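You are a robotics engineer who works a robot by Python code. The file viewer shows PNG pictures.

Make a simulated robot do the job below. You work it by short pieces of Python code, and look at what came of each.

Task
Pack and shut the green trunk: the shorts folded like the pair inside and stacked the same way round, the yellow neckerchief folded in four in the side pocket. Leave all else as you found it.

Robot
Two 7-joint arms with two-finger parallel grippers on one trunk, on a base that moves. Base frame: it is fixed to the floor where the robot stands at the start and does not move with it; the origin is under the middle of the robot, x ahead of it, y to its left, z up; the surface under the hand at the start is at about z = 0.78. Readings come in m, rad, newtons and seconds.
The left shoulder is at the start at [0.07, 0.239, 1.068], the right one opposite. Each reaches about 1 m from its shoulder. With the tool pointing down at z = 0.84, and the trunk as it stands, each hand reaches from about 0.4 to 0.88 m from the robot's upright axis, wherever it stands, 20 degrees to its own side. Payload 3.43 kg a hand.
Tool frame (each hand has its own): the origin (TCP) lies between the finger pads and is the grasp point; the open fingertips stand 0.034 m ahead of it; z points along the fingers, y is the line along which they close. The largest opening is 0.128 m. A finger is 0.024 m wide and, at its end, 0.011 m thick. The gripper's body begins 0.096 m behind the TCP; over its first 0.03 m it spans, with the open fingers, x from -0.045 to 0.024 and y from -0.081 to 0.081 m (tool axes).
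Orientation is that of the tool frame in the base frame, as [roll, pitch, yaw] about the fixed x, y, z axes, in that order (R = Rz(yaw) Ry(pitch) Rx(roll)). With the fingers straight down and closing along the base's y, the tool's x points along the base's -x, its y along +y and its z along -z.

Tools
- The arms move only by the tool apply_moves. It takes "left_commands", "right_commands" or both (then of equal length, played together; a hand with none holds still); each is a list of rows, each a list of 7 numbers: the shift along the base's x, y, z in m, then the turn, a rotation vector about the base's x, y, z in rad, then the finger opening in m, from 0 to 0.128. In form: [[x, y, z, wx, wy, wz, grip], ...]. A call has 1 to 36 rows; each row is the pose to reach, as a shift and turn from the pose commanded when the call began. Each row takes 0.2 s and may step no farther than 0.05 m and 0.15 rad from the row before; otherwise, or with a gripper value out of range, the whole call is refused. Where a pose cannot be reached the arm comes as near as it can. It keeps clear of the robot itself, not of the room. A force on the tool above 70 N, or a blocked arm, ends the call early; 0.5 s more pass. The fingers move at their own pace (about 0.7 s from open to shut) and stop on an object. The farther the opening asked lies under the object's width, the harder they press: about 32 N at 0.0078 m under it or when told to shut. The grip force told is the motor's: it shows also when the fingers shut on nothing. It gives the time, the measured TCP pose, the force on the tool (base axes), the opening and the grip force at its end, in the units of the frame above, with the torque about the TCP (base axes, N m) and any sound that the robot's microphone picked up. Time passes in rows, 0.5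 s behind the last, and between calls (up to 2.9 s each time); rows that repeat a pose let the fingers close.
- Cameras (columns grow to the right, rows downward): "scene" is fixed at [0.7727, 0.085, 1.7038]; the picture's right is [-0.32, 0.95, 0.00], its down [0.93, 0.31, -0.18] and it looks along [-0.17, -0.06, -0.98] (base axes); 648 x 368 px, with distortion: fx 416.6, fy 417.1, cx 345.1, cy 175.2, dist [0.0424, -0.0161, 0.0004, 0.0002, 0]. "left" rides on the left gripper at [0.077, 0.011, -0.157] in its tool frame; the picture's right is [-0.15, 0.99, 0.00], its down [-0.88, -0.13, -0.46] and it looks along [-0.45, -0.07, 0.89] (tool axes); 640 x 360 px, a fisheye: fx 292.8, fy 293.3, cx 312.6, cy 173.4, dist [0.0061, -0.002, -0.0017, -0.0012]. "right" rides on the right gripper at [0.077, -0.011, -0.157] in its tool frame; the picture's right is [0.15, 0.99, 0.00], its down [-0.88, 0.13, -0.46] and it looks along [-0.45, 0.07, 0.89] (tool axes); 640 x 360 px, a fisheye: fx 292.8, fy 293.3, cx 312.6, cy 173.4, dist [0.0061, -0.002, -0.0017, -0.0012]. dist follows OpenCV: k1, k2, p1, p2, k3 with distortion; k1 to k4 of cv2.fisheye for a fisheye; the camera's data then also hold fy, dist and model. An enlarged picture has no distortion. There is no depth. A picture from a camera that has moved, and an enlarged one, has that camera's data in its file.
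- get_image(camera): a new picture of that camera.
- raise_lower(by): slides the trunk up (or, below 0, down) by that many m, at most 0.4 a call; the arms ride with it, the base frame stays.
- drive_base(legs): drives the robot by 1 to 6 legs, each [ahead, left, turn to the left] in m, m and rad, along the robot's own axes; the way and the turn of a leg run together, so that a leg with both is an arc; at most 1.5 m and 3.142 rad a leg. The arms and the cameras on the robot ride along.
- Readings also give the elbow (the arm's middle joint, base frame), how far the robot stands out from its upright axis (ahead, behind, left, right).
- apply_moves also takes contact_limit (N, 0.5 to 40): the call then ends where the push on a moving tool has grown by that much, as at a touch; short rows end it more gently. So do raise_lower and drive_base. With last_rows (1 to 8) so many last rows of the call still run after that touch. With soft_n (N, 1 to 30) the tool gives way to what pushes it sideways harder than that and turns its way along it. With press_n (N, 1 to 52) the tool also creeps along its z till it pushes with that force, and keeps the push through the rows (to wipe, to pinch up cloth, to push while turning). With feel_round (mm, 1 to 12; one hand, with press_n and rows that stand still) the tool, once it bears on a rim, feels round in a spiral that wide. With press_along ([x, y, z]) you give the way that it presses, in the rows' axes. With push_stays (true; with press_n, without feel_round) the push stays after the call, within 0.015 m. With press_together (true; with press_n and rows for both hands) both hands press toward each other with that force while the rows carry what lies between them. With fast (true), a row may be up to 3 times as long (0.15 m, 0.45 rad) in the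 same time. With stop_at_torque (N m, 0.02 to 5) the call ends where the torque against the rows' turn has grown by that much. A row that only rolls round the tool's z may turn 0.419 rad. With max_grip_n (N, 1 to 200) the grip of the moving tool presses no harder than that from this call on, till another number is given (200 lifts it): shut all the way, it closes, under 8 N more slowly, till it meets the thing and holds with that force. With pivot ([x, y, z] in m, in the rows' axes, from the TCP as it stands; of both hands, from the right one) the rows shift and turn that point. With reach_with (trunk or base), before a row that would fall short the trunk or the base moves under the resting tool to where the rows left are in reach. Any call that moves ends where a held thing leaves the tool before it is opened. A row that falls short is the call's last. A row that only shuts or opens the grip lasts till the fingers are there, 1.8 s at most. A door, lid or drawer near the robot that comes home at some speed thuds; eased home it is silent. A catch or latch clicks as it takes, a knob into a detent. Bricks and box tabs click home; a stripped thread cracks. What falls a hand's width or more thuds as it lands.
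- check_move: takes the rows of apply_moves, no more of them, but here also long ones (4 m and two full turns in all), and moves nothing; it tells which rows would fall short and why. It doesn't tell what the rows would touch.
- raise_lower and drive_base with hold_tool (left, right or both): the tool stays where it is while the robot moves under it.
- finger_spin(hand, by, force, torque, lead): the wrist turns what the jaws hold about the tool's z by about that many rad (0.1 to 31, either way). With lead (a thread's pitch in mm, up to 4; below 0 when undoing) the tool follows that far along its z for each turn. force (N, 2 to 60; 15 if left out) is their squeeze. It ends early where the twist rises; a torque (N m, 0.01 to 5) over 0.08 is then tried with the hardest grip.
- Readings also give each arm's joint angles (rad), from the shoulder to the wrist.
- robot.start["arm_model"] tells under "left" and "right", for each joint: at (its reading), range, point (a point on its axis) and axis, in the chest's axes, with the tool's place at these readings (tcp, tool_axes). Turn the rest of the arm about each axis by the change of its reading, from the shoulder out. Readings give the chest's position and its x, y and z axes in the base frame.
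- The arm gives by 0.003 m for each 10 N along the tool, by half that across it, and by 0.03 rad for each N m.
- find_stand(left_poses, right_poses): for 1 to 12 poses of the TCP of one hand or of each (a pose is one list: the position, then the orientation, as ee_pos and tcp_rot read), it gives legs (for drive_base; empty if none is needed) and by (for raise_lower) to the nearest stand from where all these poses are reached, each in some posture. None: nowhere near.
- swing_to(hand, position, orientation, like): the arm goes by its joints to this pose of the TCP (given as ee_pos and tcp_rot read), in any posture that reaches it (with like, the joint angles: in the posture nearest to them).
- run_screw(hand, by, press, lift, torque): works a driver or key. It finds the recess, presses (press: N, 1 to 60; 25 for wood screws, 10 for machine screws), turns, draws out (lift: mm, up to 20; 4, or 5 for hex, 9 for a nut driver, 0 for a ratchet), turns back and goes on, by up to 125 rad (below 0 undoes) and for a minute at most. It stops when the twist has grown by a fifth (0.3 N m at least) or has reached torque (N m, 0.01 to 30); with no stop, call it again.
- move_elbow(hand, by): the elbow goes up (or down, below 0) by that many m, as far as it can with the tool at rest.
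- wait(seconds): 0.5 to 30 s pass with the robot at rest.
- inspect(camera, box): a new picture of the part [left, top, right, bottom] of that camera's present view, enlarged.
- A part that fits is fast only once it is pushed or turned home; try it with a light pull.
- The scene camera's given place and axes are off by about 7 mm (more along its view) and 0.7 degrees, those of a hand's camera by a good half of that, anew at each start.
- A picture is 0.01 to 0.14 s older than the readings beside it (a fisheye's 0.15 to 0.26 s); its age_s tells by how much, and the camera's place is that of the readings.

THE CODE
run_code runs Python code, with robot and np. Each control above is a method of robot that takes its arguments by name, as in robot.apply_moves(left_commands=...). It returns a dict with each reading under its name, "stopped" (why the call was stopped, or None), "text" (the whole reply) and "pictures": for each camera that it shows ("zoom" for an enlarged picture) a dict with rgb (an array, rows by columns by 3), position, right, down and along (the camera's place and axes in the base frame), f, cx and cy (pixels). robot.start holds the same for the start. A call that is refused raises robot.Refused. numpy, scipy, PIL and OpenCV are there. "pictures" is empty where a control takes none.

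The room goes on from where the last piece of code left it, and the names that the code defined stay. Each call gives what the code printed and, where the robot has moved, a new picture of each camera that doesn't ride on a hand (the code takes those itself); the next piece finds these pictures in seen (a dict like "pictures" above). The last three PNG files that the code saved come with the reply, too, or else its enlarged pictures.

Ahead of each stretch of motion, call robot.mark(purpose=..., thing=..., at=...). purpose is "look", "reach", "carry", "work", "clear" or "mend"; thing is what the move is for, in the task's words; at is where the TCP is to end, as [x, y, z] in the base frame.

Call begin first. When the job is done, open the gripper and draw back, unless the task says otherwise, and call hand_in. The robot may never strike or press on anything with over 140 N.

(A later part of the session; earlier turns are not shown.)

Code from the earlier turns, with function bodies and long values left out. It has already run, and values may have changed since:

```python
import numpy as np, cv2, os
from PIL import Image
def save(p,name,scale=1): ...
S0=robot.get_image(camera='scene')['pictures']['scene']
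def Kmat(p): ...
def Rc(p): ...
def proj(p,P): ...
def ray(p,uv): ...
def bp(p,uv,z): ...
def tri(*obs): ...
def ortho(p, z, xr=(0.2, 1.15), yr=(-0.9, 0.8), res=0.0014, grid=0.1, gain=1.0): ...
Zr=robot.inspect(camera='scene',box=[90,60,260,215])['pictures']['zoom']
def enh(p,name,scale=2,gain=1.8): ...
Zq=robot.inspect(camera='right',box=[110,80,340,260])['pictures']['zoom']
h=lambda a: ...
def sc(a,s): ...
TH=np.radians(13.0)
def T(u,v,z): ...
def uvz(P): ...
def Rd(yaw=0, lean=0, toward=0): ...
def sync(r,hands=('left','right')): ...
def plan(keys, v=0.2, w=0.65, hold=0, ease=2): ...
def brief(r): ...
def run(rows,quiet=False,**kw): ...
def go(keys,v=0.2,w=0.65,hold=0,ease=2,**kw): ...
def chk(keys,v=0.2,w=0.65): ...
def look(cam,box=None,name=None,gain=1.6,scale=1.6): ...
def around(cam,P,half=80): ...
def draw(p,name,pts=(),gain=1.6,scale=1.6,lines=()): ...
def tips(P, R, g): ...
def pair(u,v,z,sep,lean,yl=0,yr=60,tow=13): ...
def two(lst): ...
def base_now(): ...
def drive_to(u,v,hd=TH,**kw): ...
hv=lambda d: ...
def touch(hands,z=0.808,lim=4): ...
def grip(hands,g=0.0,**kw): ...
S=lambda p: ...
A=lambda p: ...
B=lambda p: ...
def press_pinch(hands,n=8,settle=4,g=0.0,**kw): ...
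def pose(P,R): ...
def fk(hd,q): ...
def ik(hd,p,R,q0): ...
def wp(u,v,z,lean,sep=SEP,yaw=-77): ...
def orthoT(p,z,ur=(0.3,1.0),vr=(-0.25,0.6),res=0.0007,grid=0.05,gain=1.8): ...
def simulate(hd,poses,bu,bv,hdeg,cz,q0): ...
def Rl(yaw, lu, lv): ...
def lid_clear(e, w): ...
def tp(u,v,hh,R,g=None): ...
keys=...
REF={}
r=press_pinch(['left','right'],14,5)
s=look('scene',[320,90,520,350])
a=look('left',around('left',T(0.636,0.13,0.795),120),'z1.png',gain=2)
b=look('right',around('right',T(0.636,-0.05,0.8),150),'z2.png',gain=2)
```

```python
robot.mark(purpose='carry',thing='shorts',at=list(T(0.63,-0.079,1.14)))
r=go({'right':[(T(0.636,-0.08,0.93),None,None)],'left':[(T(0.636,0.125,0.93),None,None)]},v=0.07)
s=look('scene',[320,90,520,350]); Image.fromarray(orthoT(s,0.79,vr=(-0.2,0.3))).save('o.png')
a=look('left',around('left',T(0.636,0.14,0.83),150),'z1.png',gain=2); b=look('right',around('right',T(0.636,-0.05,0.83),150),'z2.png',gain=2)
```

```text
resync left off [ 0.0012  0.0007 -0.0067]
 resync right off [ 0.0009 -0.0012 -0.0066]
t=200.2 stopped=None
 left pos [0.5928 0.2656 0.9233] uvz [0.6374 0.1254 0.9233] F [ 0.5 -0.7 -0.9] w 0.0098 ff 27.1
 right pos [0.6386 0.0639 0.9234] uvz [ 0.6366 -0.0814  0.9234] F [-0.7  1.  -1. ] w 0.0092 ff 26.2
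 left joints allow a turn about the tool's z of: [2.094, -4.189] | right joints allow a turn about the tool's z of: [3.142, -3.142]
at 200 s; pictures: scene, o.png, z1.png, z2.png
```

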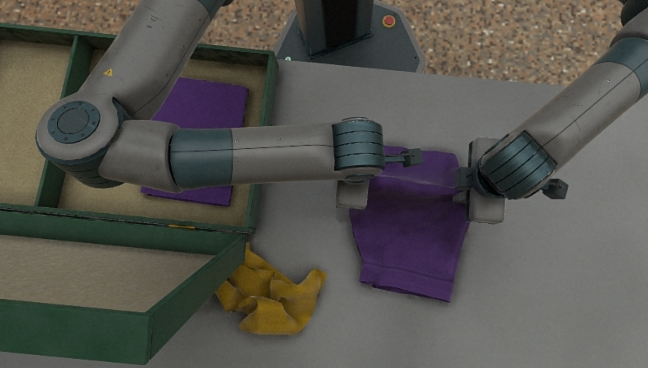

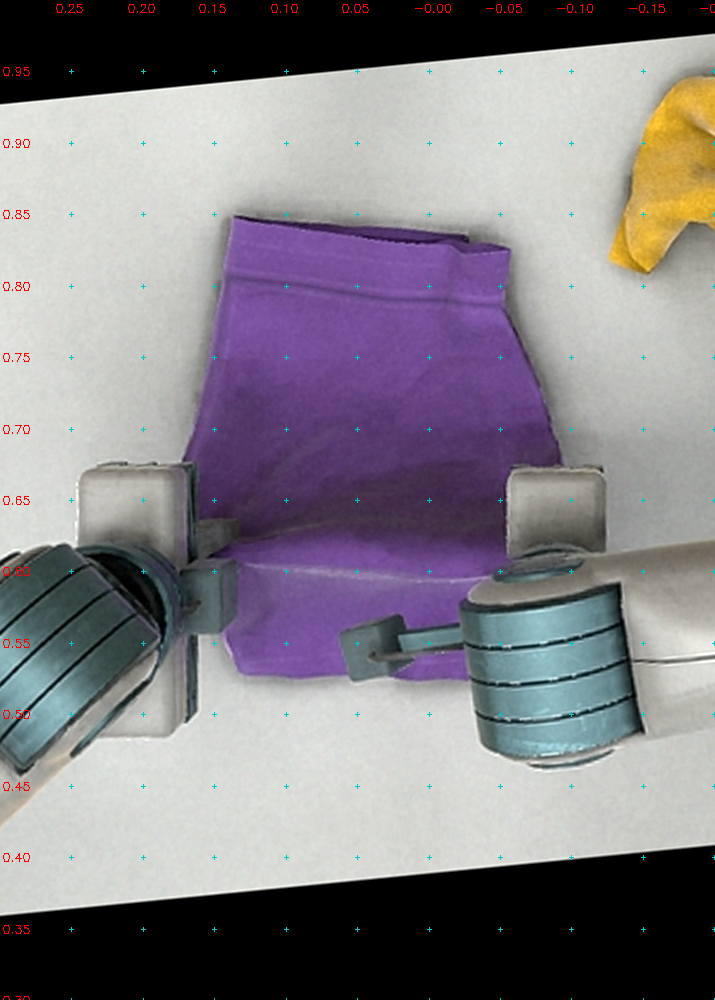

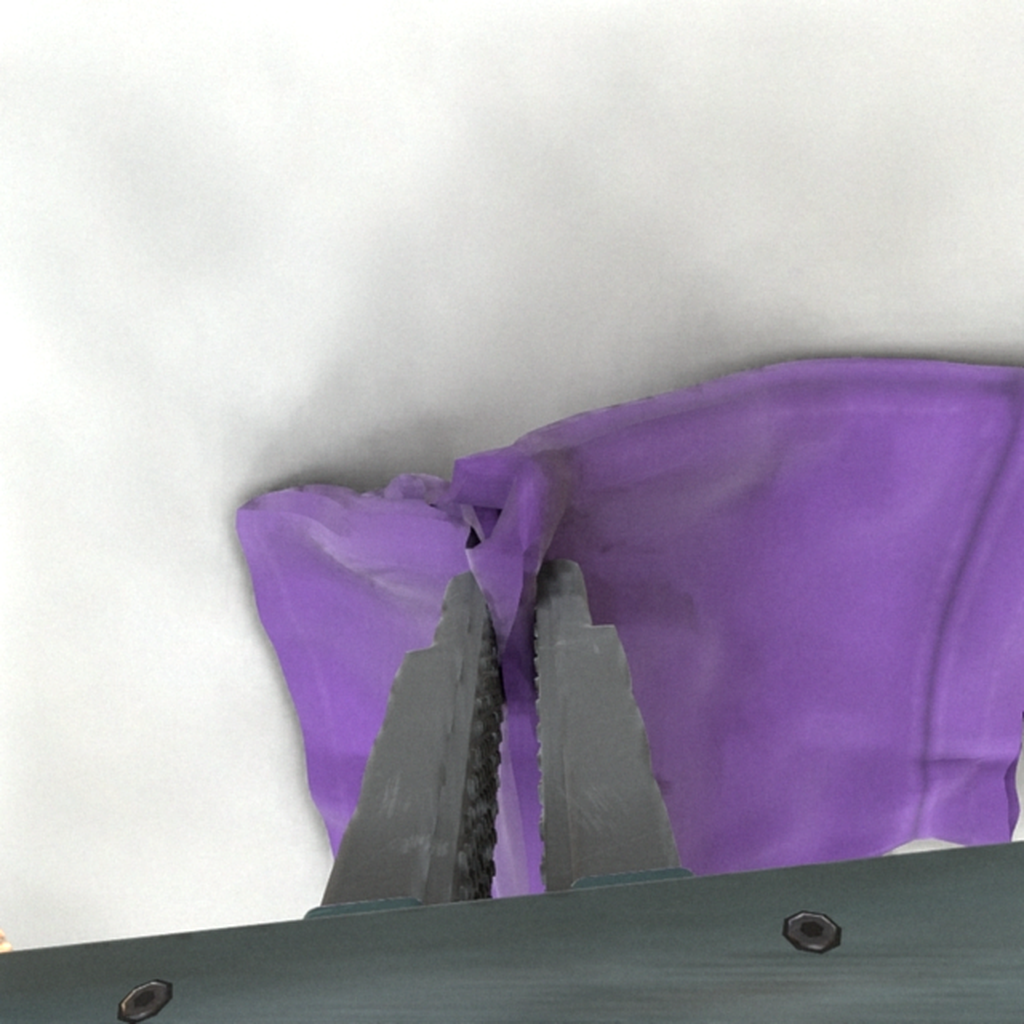

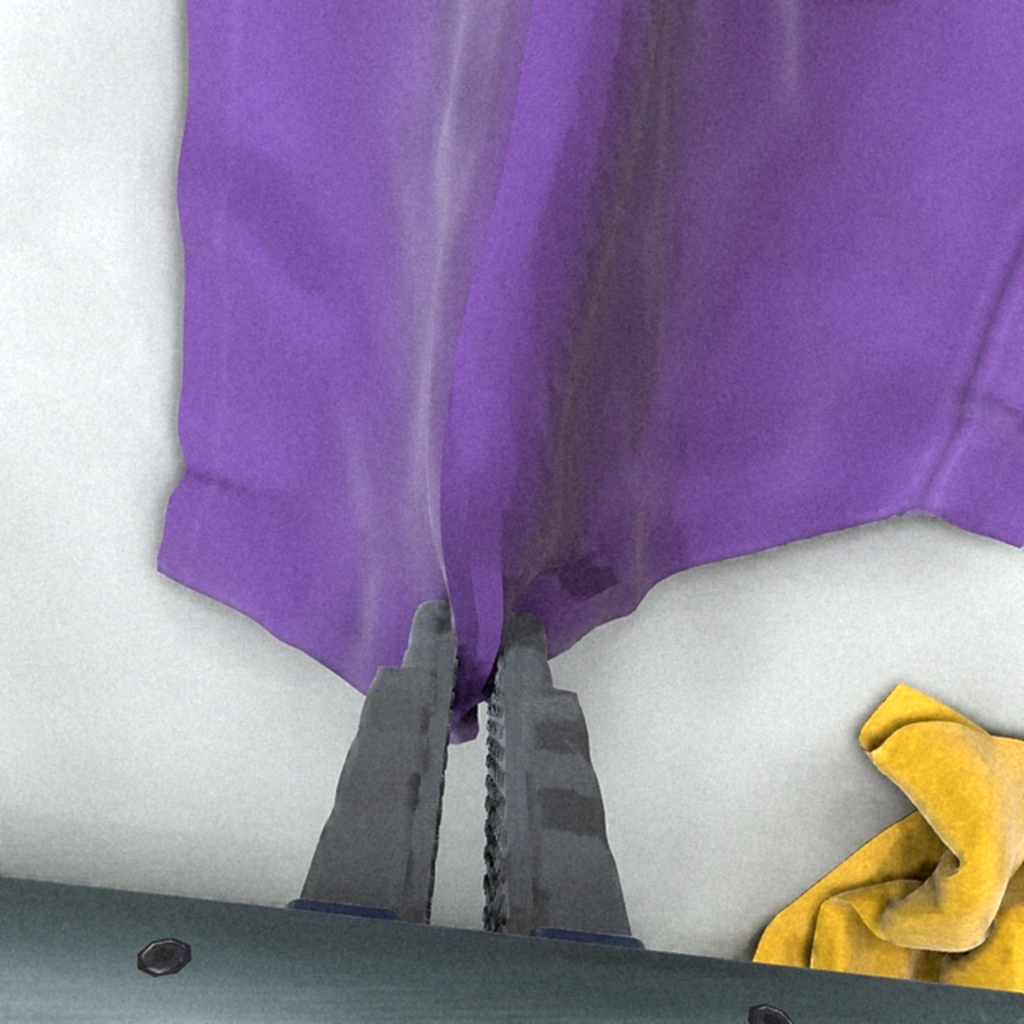

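```python
keys={'right':[(T(0.636,-0.081,1.18),Rd(-77,10,13),None)],'left':[(T(0.636,0.125,1.18),Rd(-77,10,13),None)]}
chk(keys,v=0.12); r=go(keys,v=0.12)
a=look('left',around('left',T(0.64,0.13,1.05),150),'z1.png',gain=2); b=look('right',around('right',T(0.64,0.0,1.0),150),'z2.png',gain=2)
s=look('scene',[300,60,560,300],'z3.png',scale=2,gain=2)
```

```text
13 rows: every row is in reach
t=204.2 stopped=None
 left pos [0.5902 0.2652 1.1799] uvz [0.6347 0.1256 1.1799] F [ 0.3 -0.9 -1.4] w 0.0096 ff 26.5
 right pos [0.6372 0.0641 1.1798] uvz [ 0.6353 -0.0809  1.1798] F [-0.7  0.6 -1.9] w 0.0090 ff 26.2
 left joints allow a turn about the tool's z of: [2.094, -4.363] | right joints allow a turn about the tool's z of: [3.316, -3.142]
at 207 s; pictures: scene, z1.png, z2.png, z3.png
```

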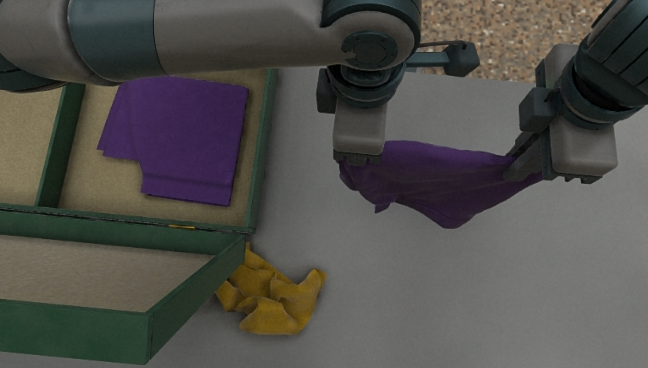

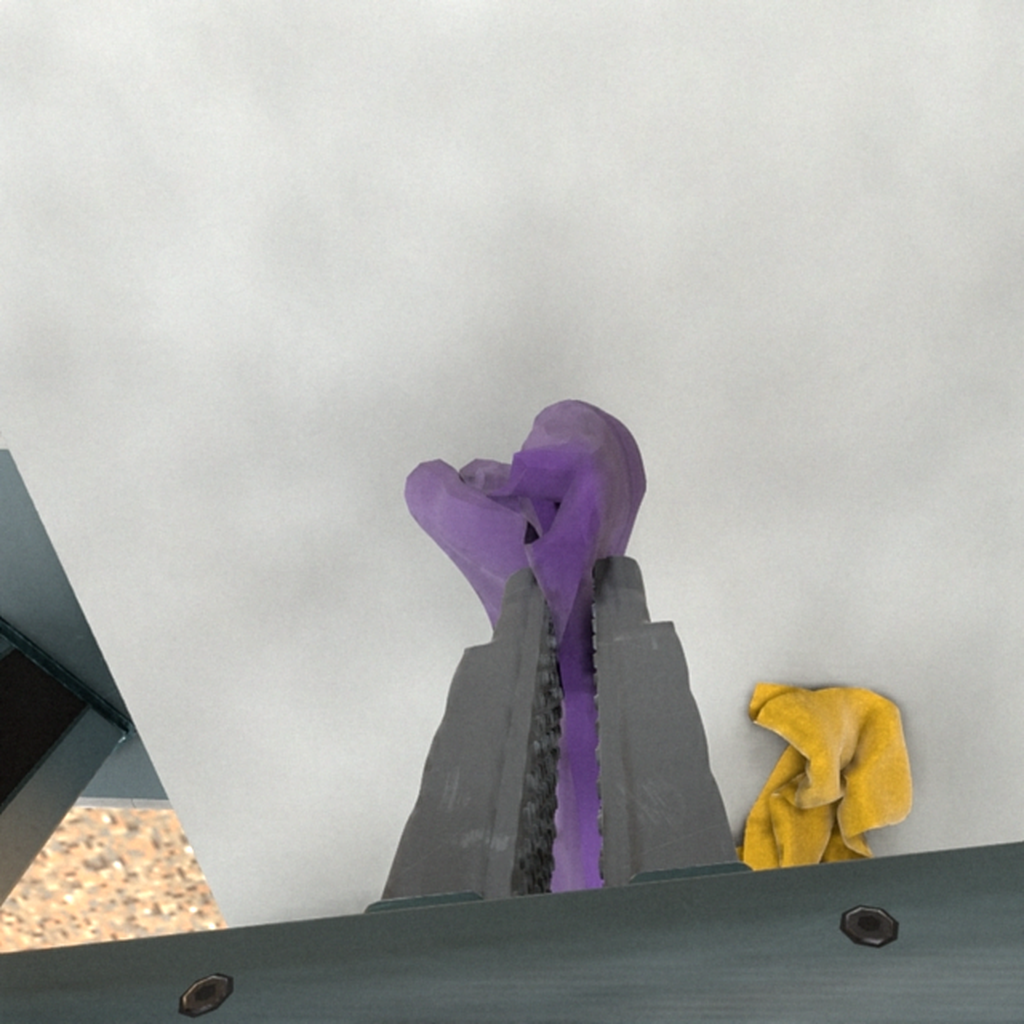

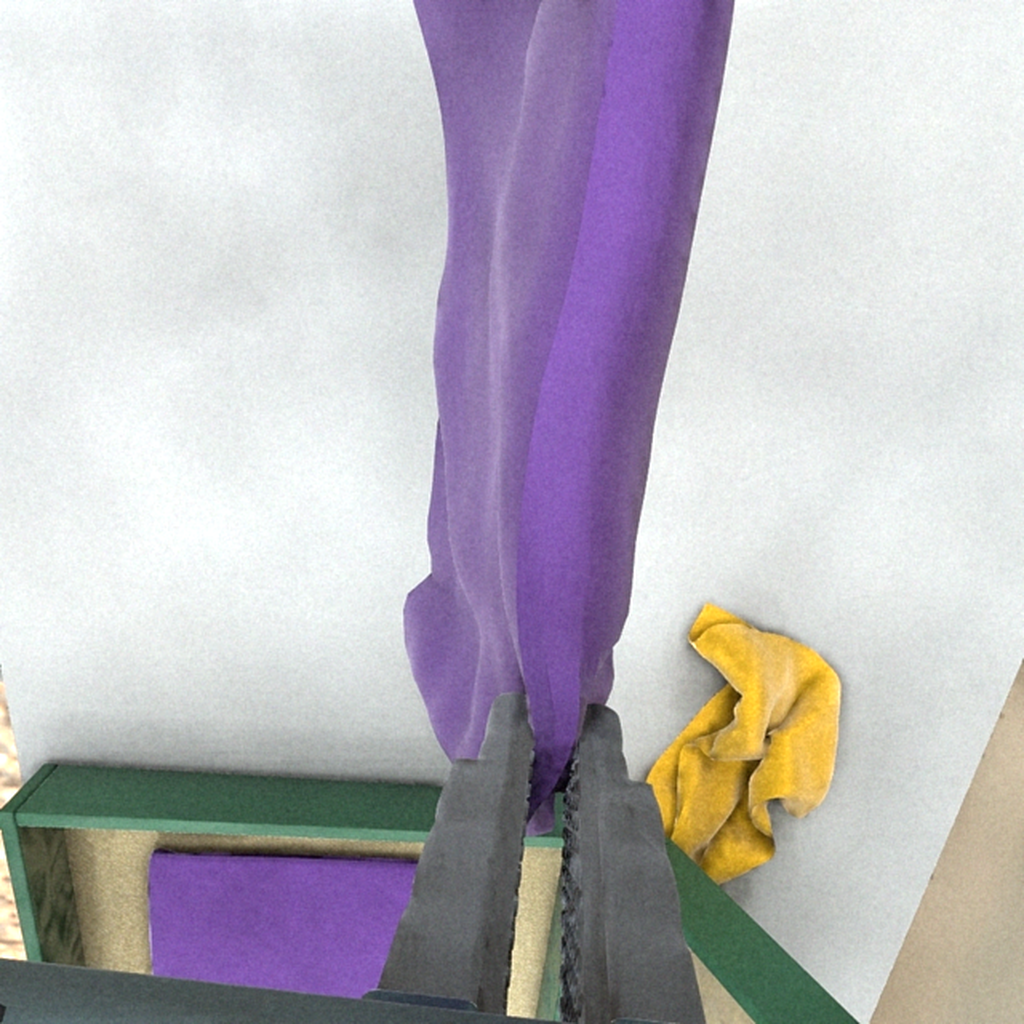

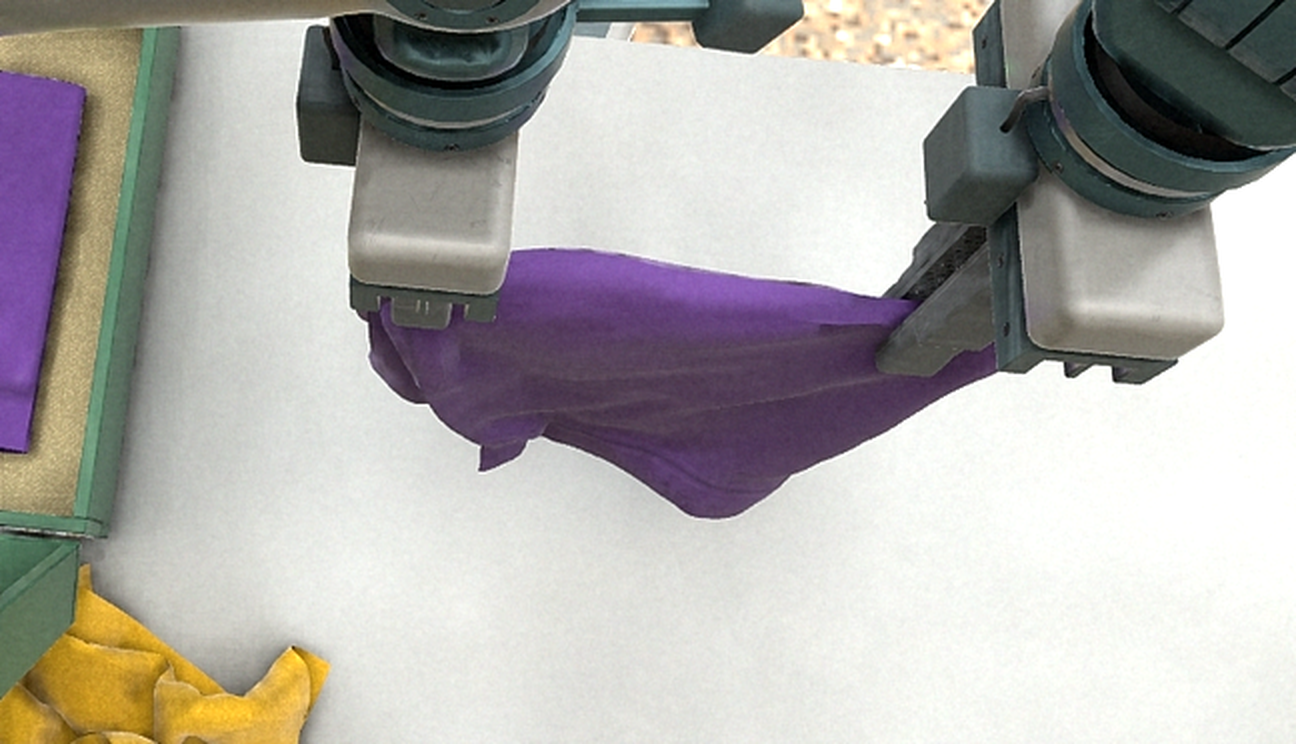

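```python
robot.mark(purpose='carry',thing='shorts',at=list(T(0.45,-0.591,0.85)))
r=drive_to(-0.05,-0.49,TH)
def tq(u,v,z,R,g=None): return (T(u,v,z)-R.apply([0,0,0.034]),R,g)
VL,VR=-0.385,-0.591
def both(u,z,lean,du=-0.008,g=None): 
    R=Rd(-79,lean,11); return (tq(u,VL,z,R,g),tq(u+du,VR,z,R,g))
seq=[both(0.70,1.125,12)]
full=seq+[both(0.70,1.04,12),both(0.66,0.975,14),both(0.60,0.96,16),both(0.52,0.885,20),both(0.462,0.826,25)]
chk(two(full))
r=go(two(seq),v=0.12,w=0.45,hold=3)
print(uvz(r['left_elbow']),uvz(r['right_elbow']))
s=look('scene',[0,20,330,280],'z3.png',scale=2,gain=2)
a=look('left',[120,20,520,280],'z1.png',gain=1.8); b=look('right',[120,0,520,260],'z2.png',gain=1.8)
```

```text
t=209.6 stopped=None
 left pos [ 0.6697 -0.3754  1.1803] uvz [ 0.5681 -0.5164  1.1803] F [-0.5 -0.8 -1.9] w 0.0084 ff 21.9
 right pos [ 0.6161 -0.5746  1.1798] uvz [ 0.4711 -0.6985  1.1798] F [-0.8  1.  -1.7] w 0.0088 ff 25.4
base uv [-0.0502 -0.4878] 12.547775713365029
19 rows: every row is in reach
t=214.0 stopped=None
 left pos [ 0.7619 -0.2184  1.1581] uvz [ 0.6932 -0.3842  1.1581] F [ 0.5 -0.8 -1.4] w 0.0084 ff 22.5
 right pos [ 0.801  -0.4201  1.1583] uvz [ 0.686  -0.5895  1.1583] F [-1.   1.1 -1.1] w 0.0086 ff 25.0
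 left joints allow a turn about the tool's z of: [2.094, -3.84] | right joints allow a turn about the tool's z of: [4.014, -2.094]
[ 0.3958 -0.1837  1.264 ] [ 0.385  -0.7909  1.281 ]
at 215 s; pictures: scene, z3.png, z1.png, z2.png
```

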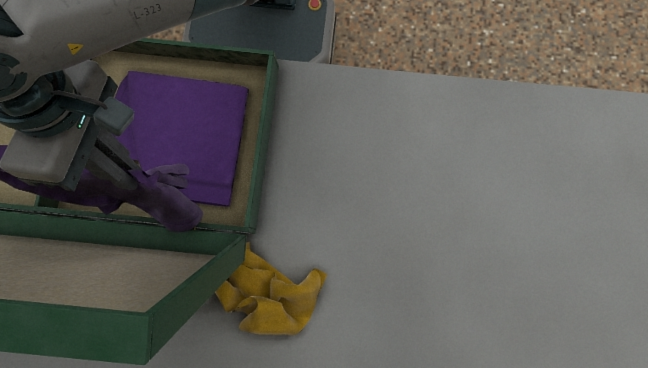

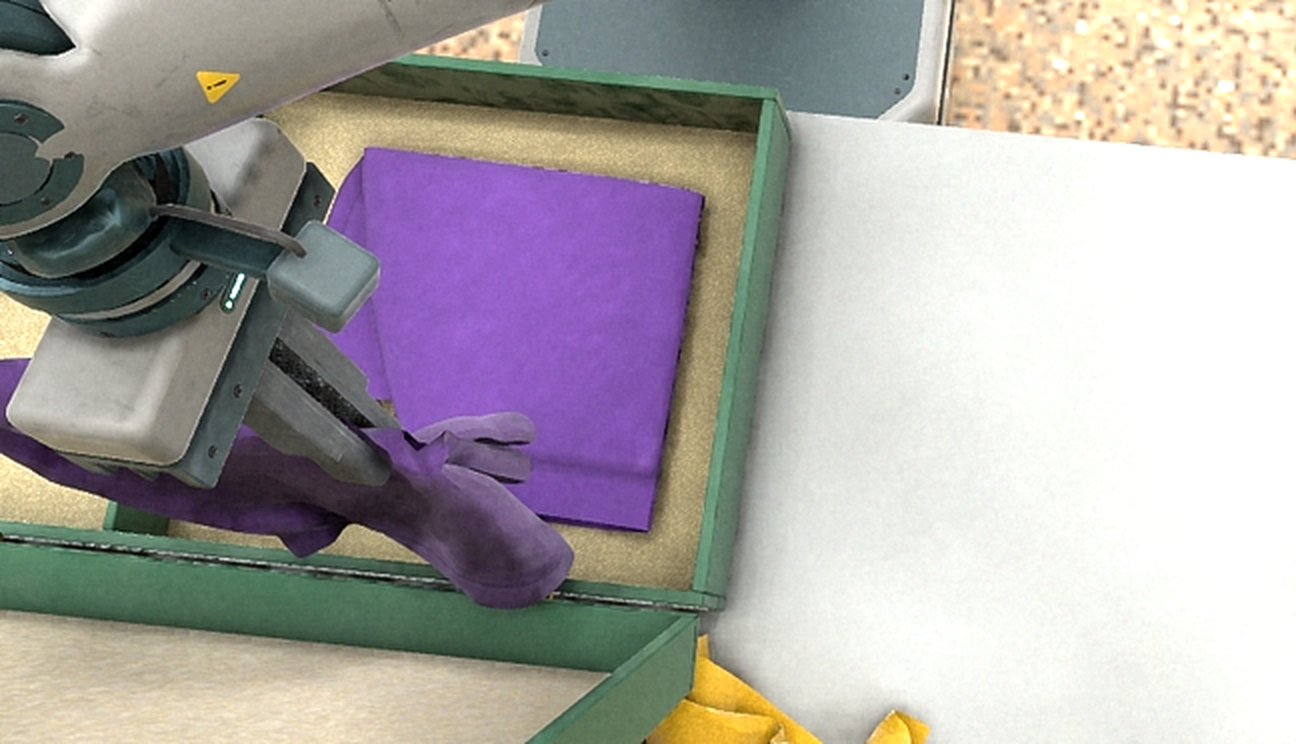

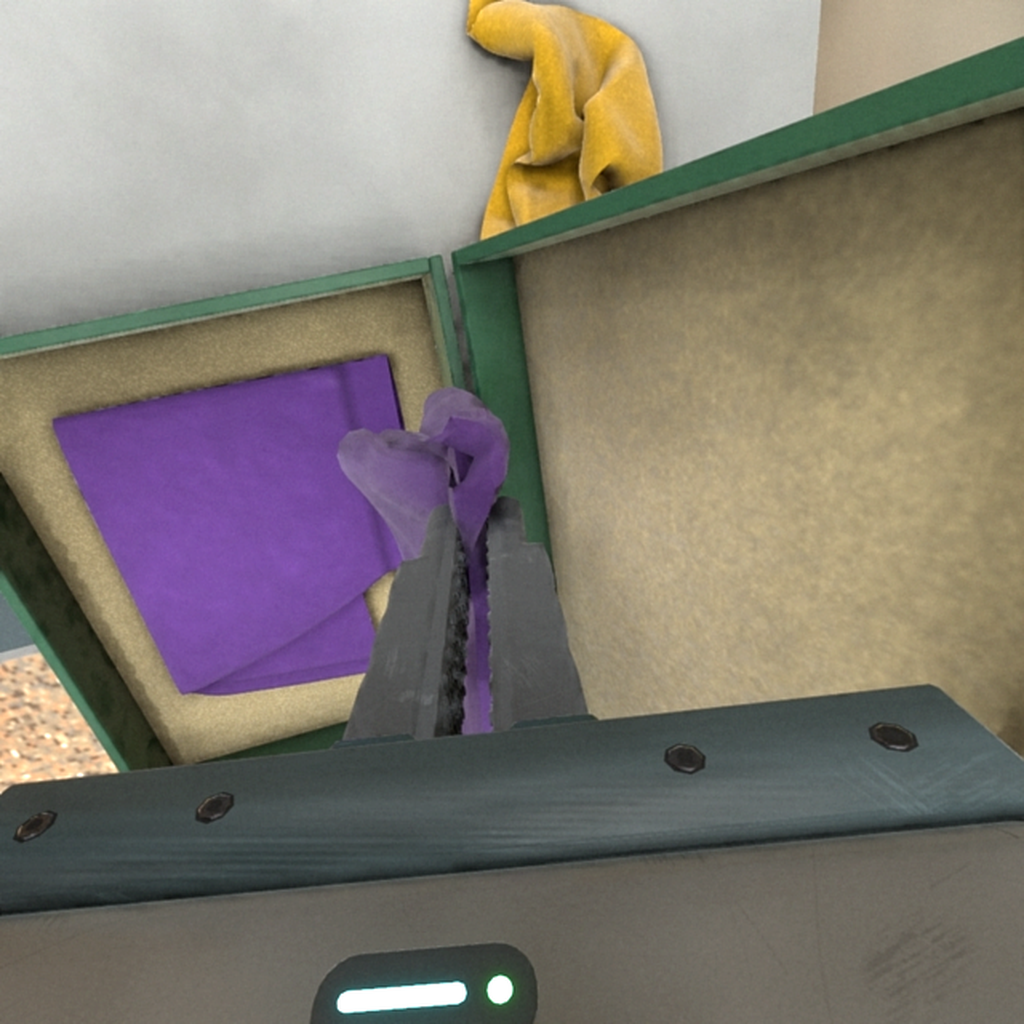

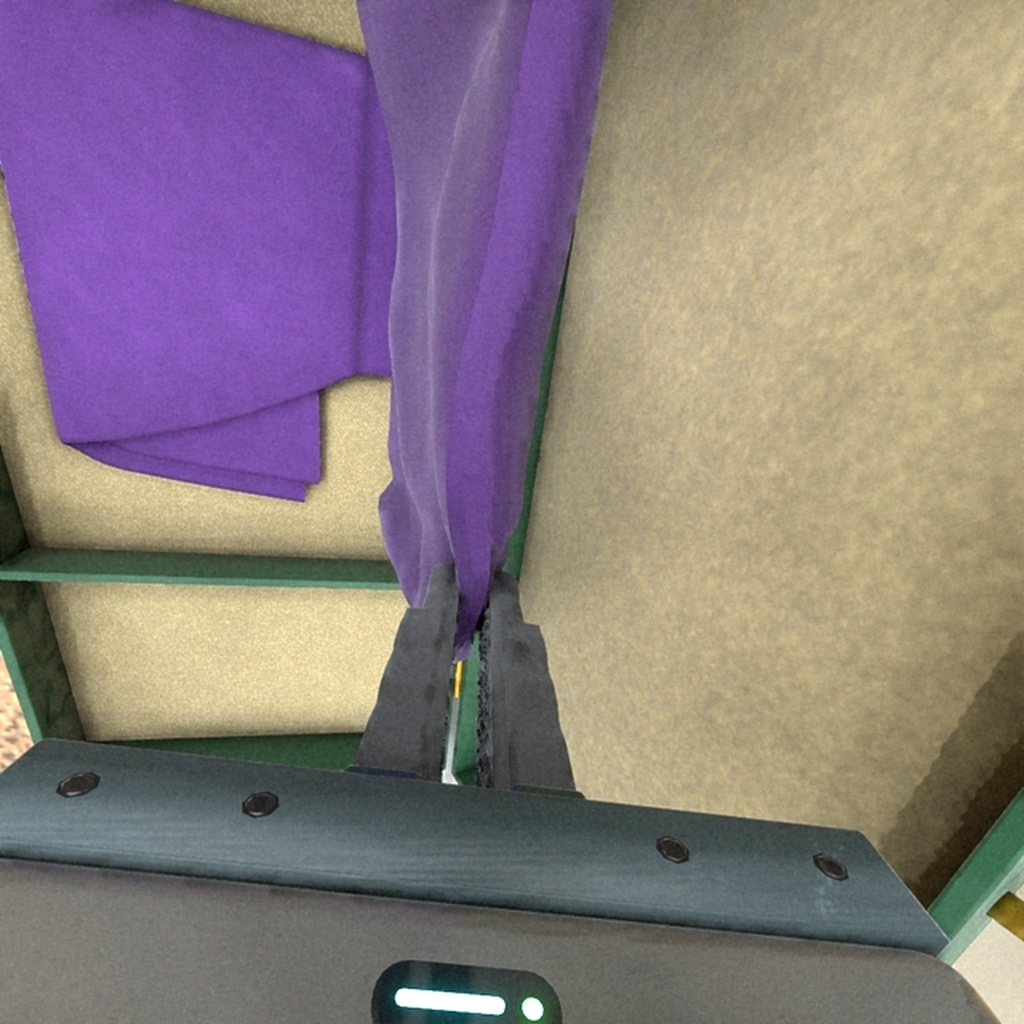

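```python
for n,o in [('fold/centre',[(a,sc((53,419),1.6)),(Zr,h((993,135))),(Zq,h((1114,352)))]),('waist/centre',[(a,sc((387,355),1.6)),(Zr,h((905,698))),(Zq,h((1165,1003)))]),('fold/outer',[(a,sc((185,692),1.6)),(b,sc((60,440),1.6)),(Zq,h((252,378)))]),('hem',[(b,sc((304,500),1.6)),(Zr,h((277,428)))])]:
    X,e=tri(*o); print(n,uvz(X),np.round(e,4))
Zpk=b
r=go(two([both(0.69,1.05,12),both(0.668,0.99,14),both(0.645,0.968,14)]),v=0.08)
s=look('scene',[0,20,330,280],'z3.png',scale=2,gain=2)
a=look('left',[120,20,520,280],'z1.png',gain=1.8); b=look('right',[120,0,520,260],'z2.png',gain=1.8)
```

```text
fold/centre [ 0.4304 -0.3376  0.8139] [0.0089 0.007  0.0028]
waist/centre [ 0.6939 -0.3432  0.8025] [0.0072 0.0063 0.0023]
fold/outer [ 0.4164 -0.6048  0.8019] [0.0047 0.0018 0.003 ]
hem [ 0.6043 -0.6341  0.8378] [0.0019 0.0019]
t=217.8 stopped=None
 left pos [ 0.7071 -0.2312  1.001 ] uvz [ 0.637  -0.3843  1.001 ] F [ 0.3 -0.4 -0.5] w 0.0084 ff 21.8
 right pos [ 0.746  -0.4336  1.001 ] uvz [ 0.6293 -0.5903  1.001 ] F [-0.4  1.4 -0.8] w 0.0086 ff 25.2
 left joints allow a turn about the tool's z of: [2.443, -3.491] | right joints allow a turn about the tool's z of: [3.491, -2.443]
at 218 s; pictures: scene, z3.png, z1.png, z2.png
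```

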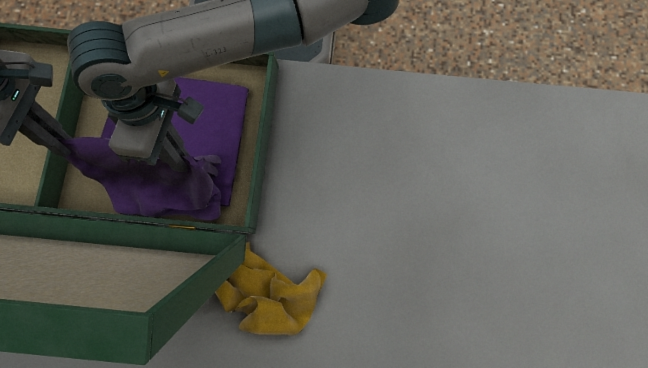

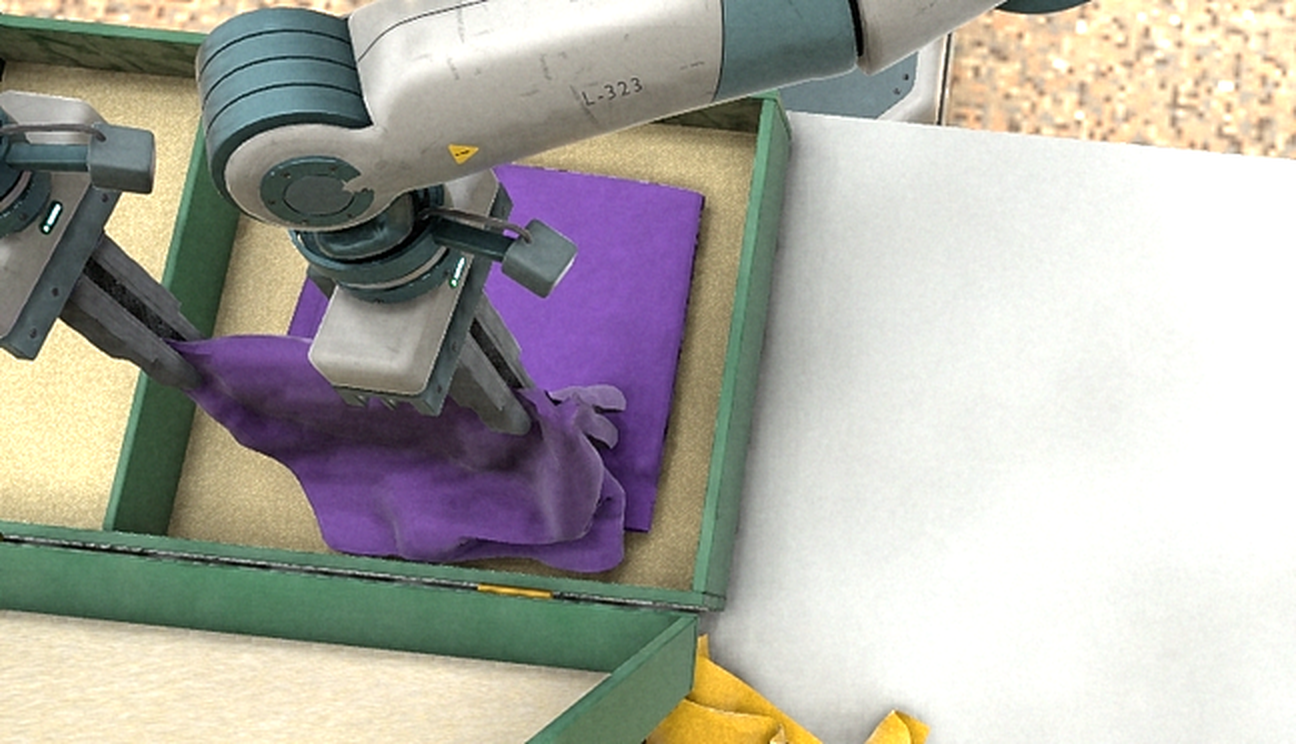

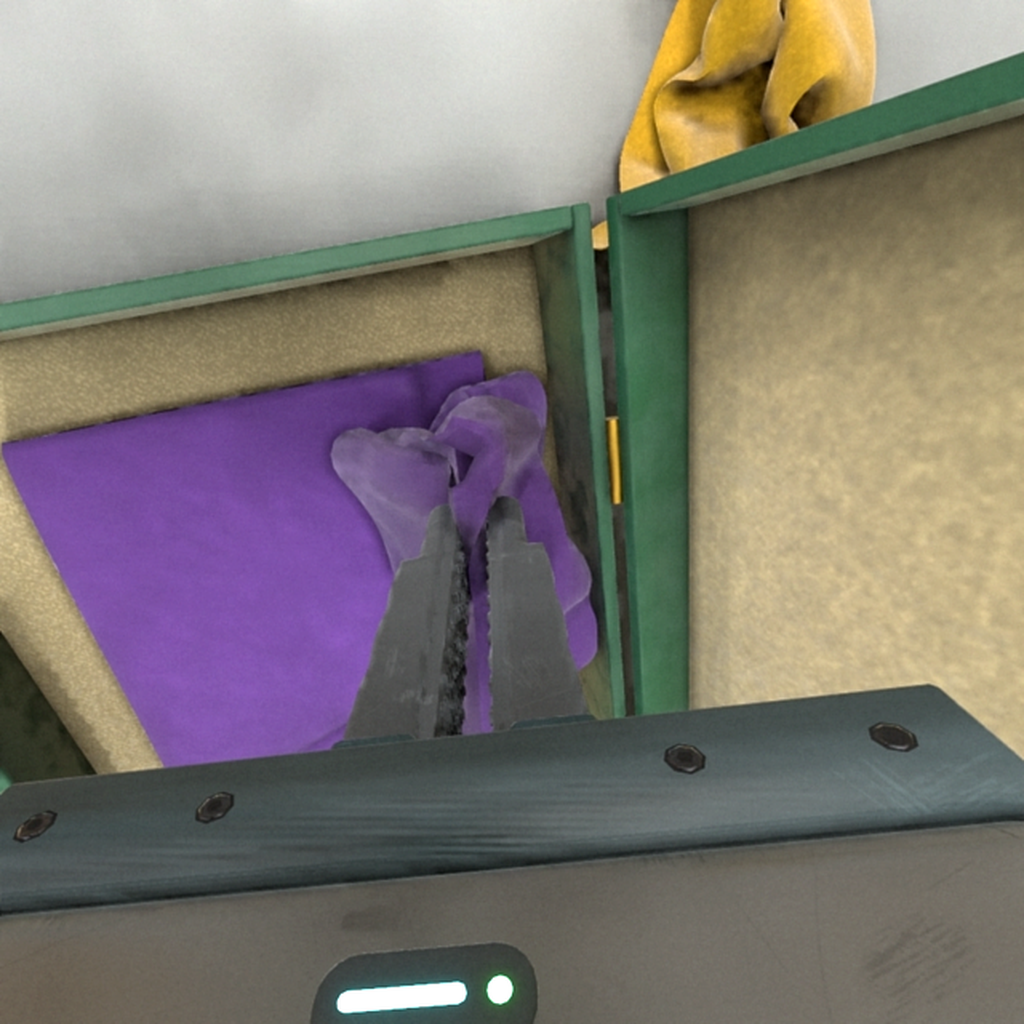

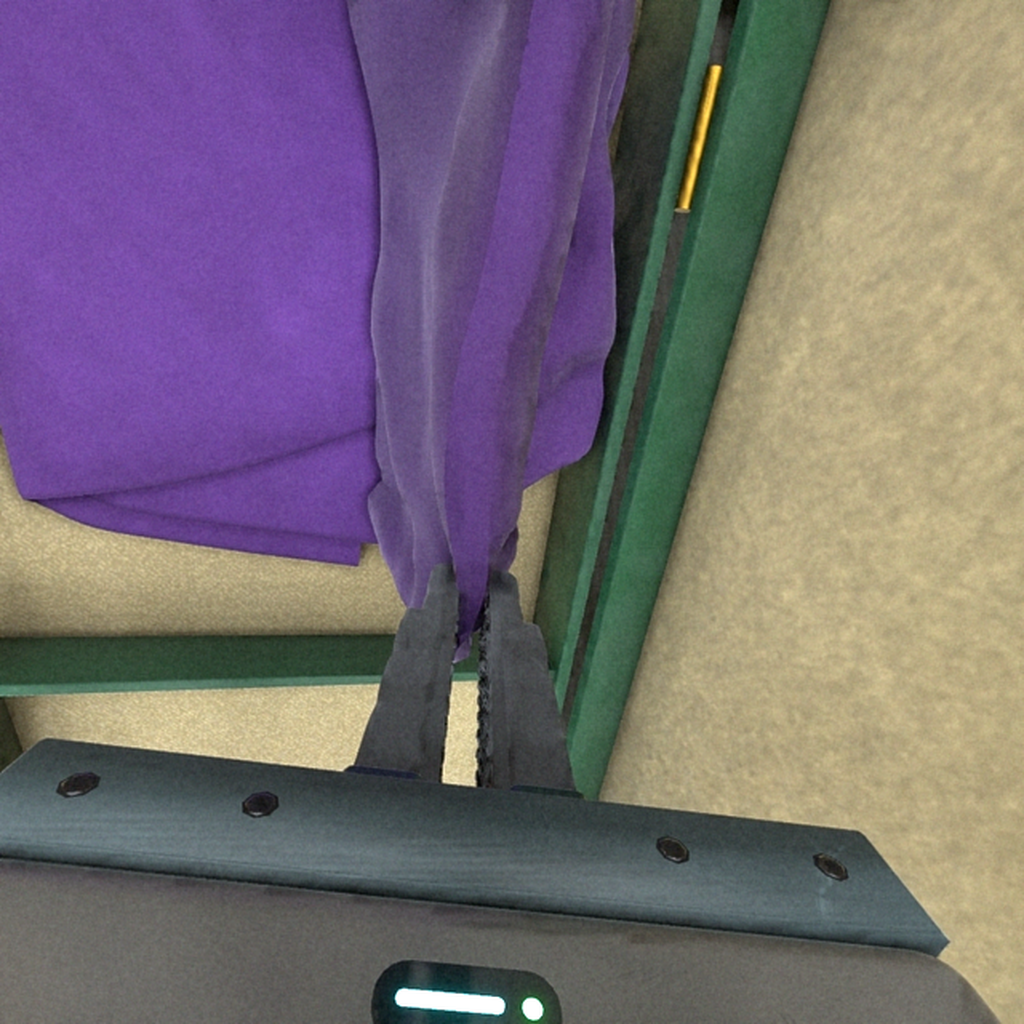

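```python
VL,VR=-0.369,-0.575
r=go(two([both(0.61,0.958,15),both(0.575,0.94,17),both(0.54,0.905,19)]),v=0.07)
s=look('scene',[0,20,330,280],'z3.png',scale=2,gain=2)
a=look('left',[120,20,520,280],'z1.png',gain=1.8); b=look('right',[120,0,520,260],'z2.png',gain=1.8)
```

```text
t=221.6 stopped=None
 left pos [ 0.5988 -0.2394  0.9363] uvz [ 0.5296 -0.368   0.9363] F [ 0.3 -0.5 -0.7] w 0.0084 ff 22.1
 right pos [ 0.6374 -0.4419  0.9367] uvz [ 0.5217 -0.574   0.9367] F [-0.9  0.5  0.2] w 0.0086 ff 24.3
 left joints allow a turn about the tool's z of: [2.793, -3.142] | right joints allow a turn about the tool's z of: [2.967, -2.967]
at 222 s; pictures: scene, z3.png, z1.png, z2.png
```

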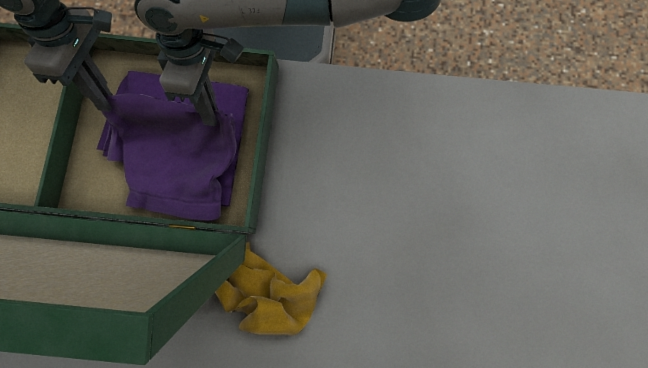

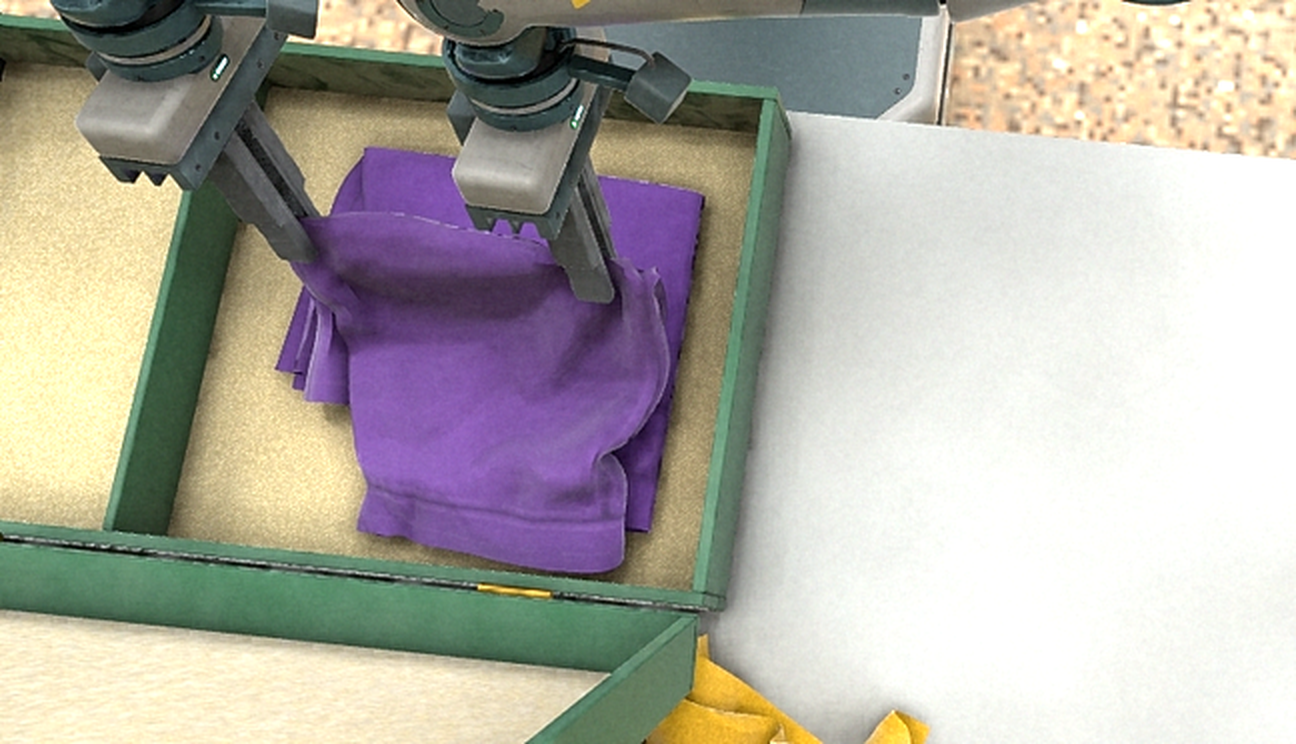

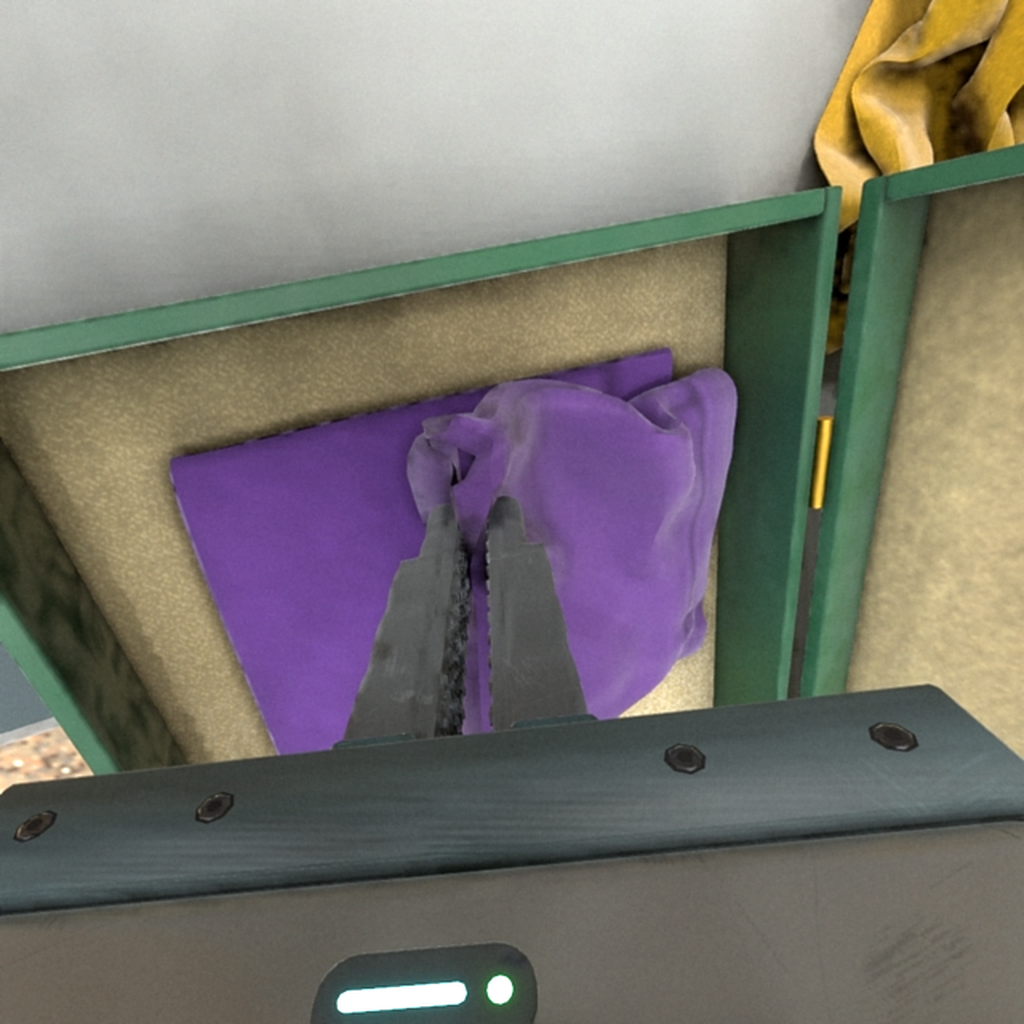

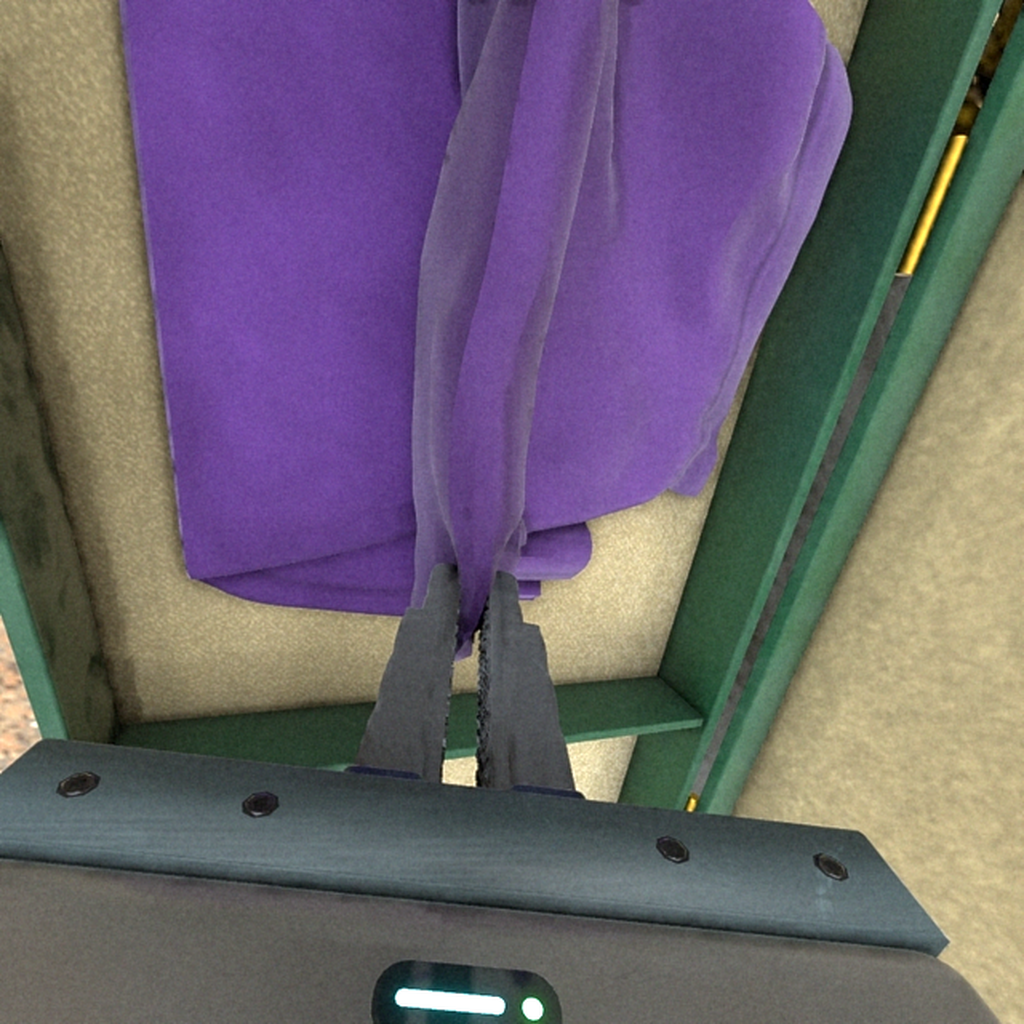

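```python
VL,VR=-0.366,-0.572
r=go(two([both(0.495,0.862,22),both(0.455,0.828,25)]),v=0.06)
s=look('scene',[0,20,330,280],'z3.png',scale=2,gain=2)
a=look('left',[160,20,600,280],'z1.png',gain=1.8); b=look('right',[160,0,600,260],'z2.png',gain=1.8)
```

```text
t=224.6 stopped=None
 left pos [ 0.512  -0.2563  0.859 ] uvz [ 0.4412 -0.3649  0.859 ] F [ 1.4 -0.5 -0.7] w 0.0084 ff 22.6
 right pos [ 0.5507 -0.458   0.8589] uvz [ 0.4336 -0.5701  0.8589] F [ 0.4  1.1 -0.3] w 0.0086 ff 24.9
 left joints allow a turn about the tool's z of: [3.665, -2.967] | right joints allow a turn about the tool's z of: [2.793, -3.84]
at 225 s; pictures: scene, z3.png, z1.png, z2.png
```

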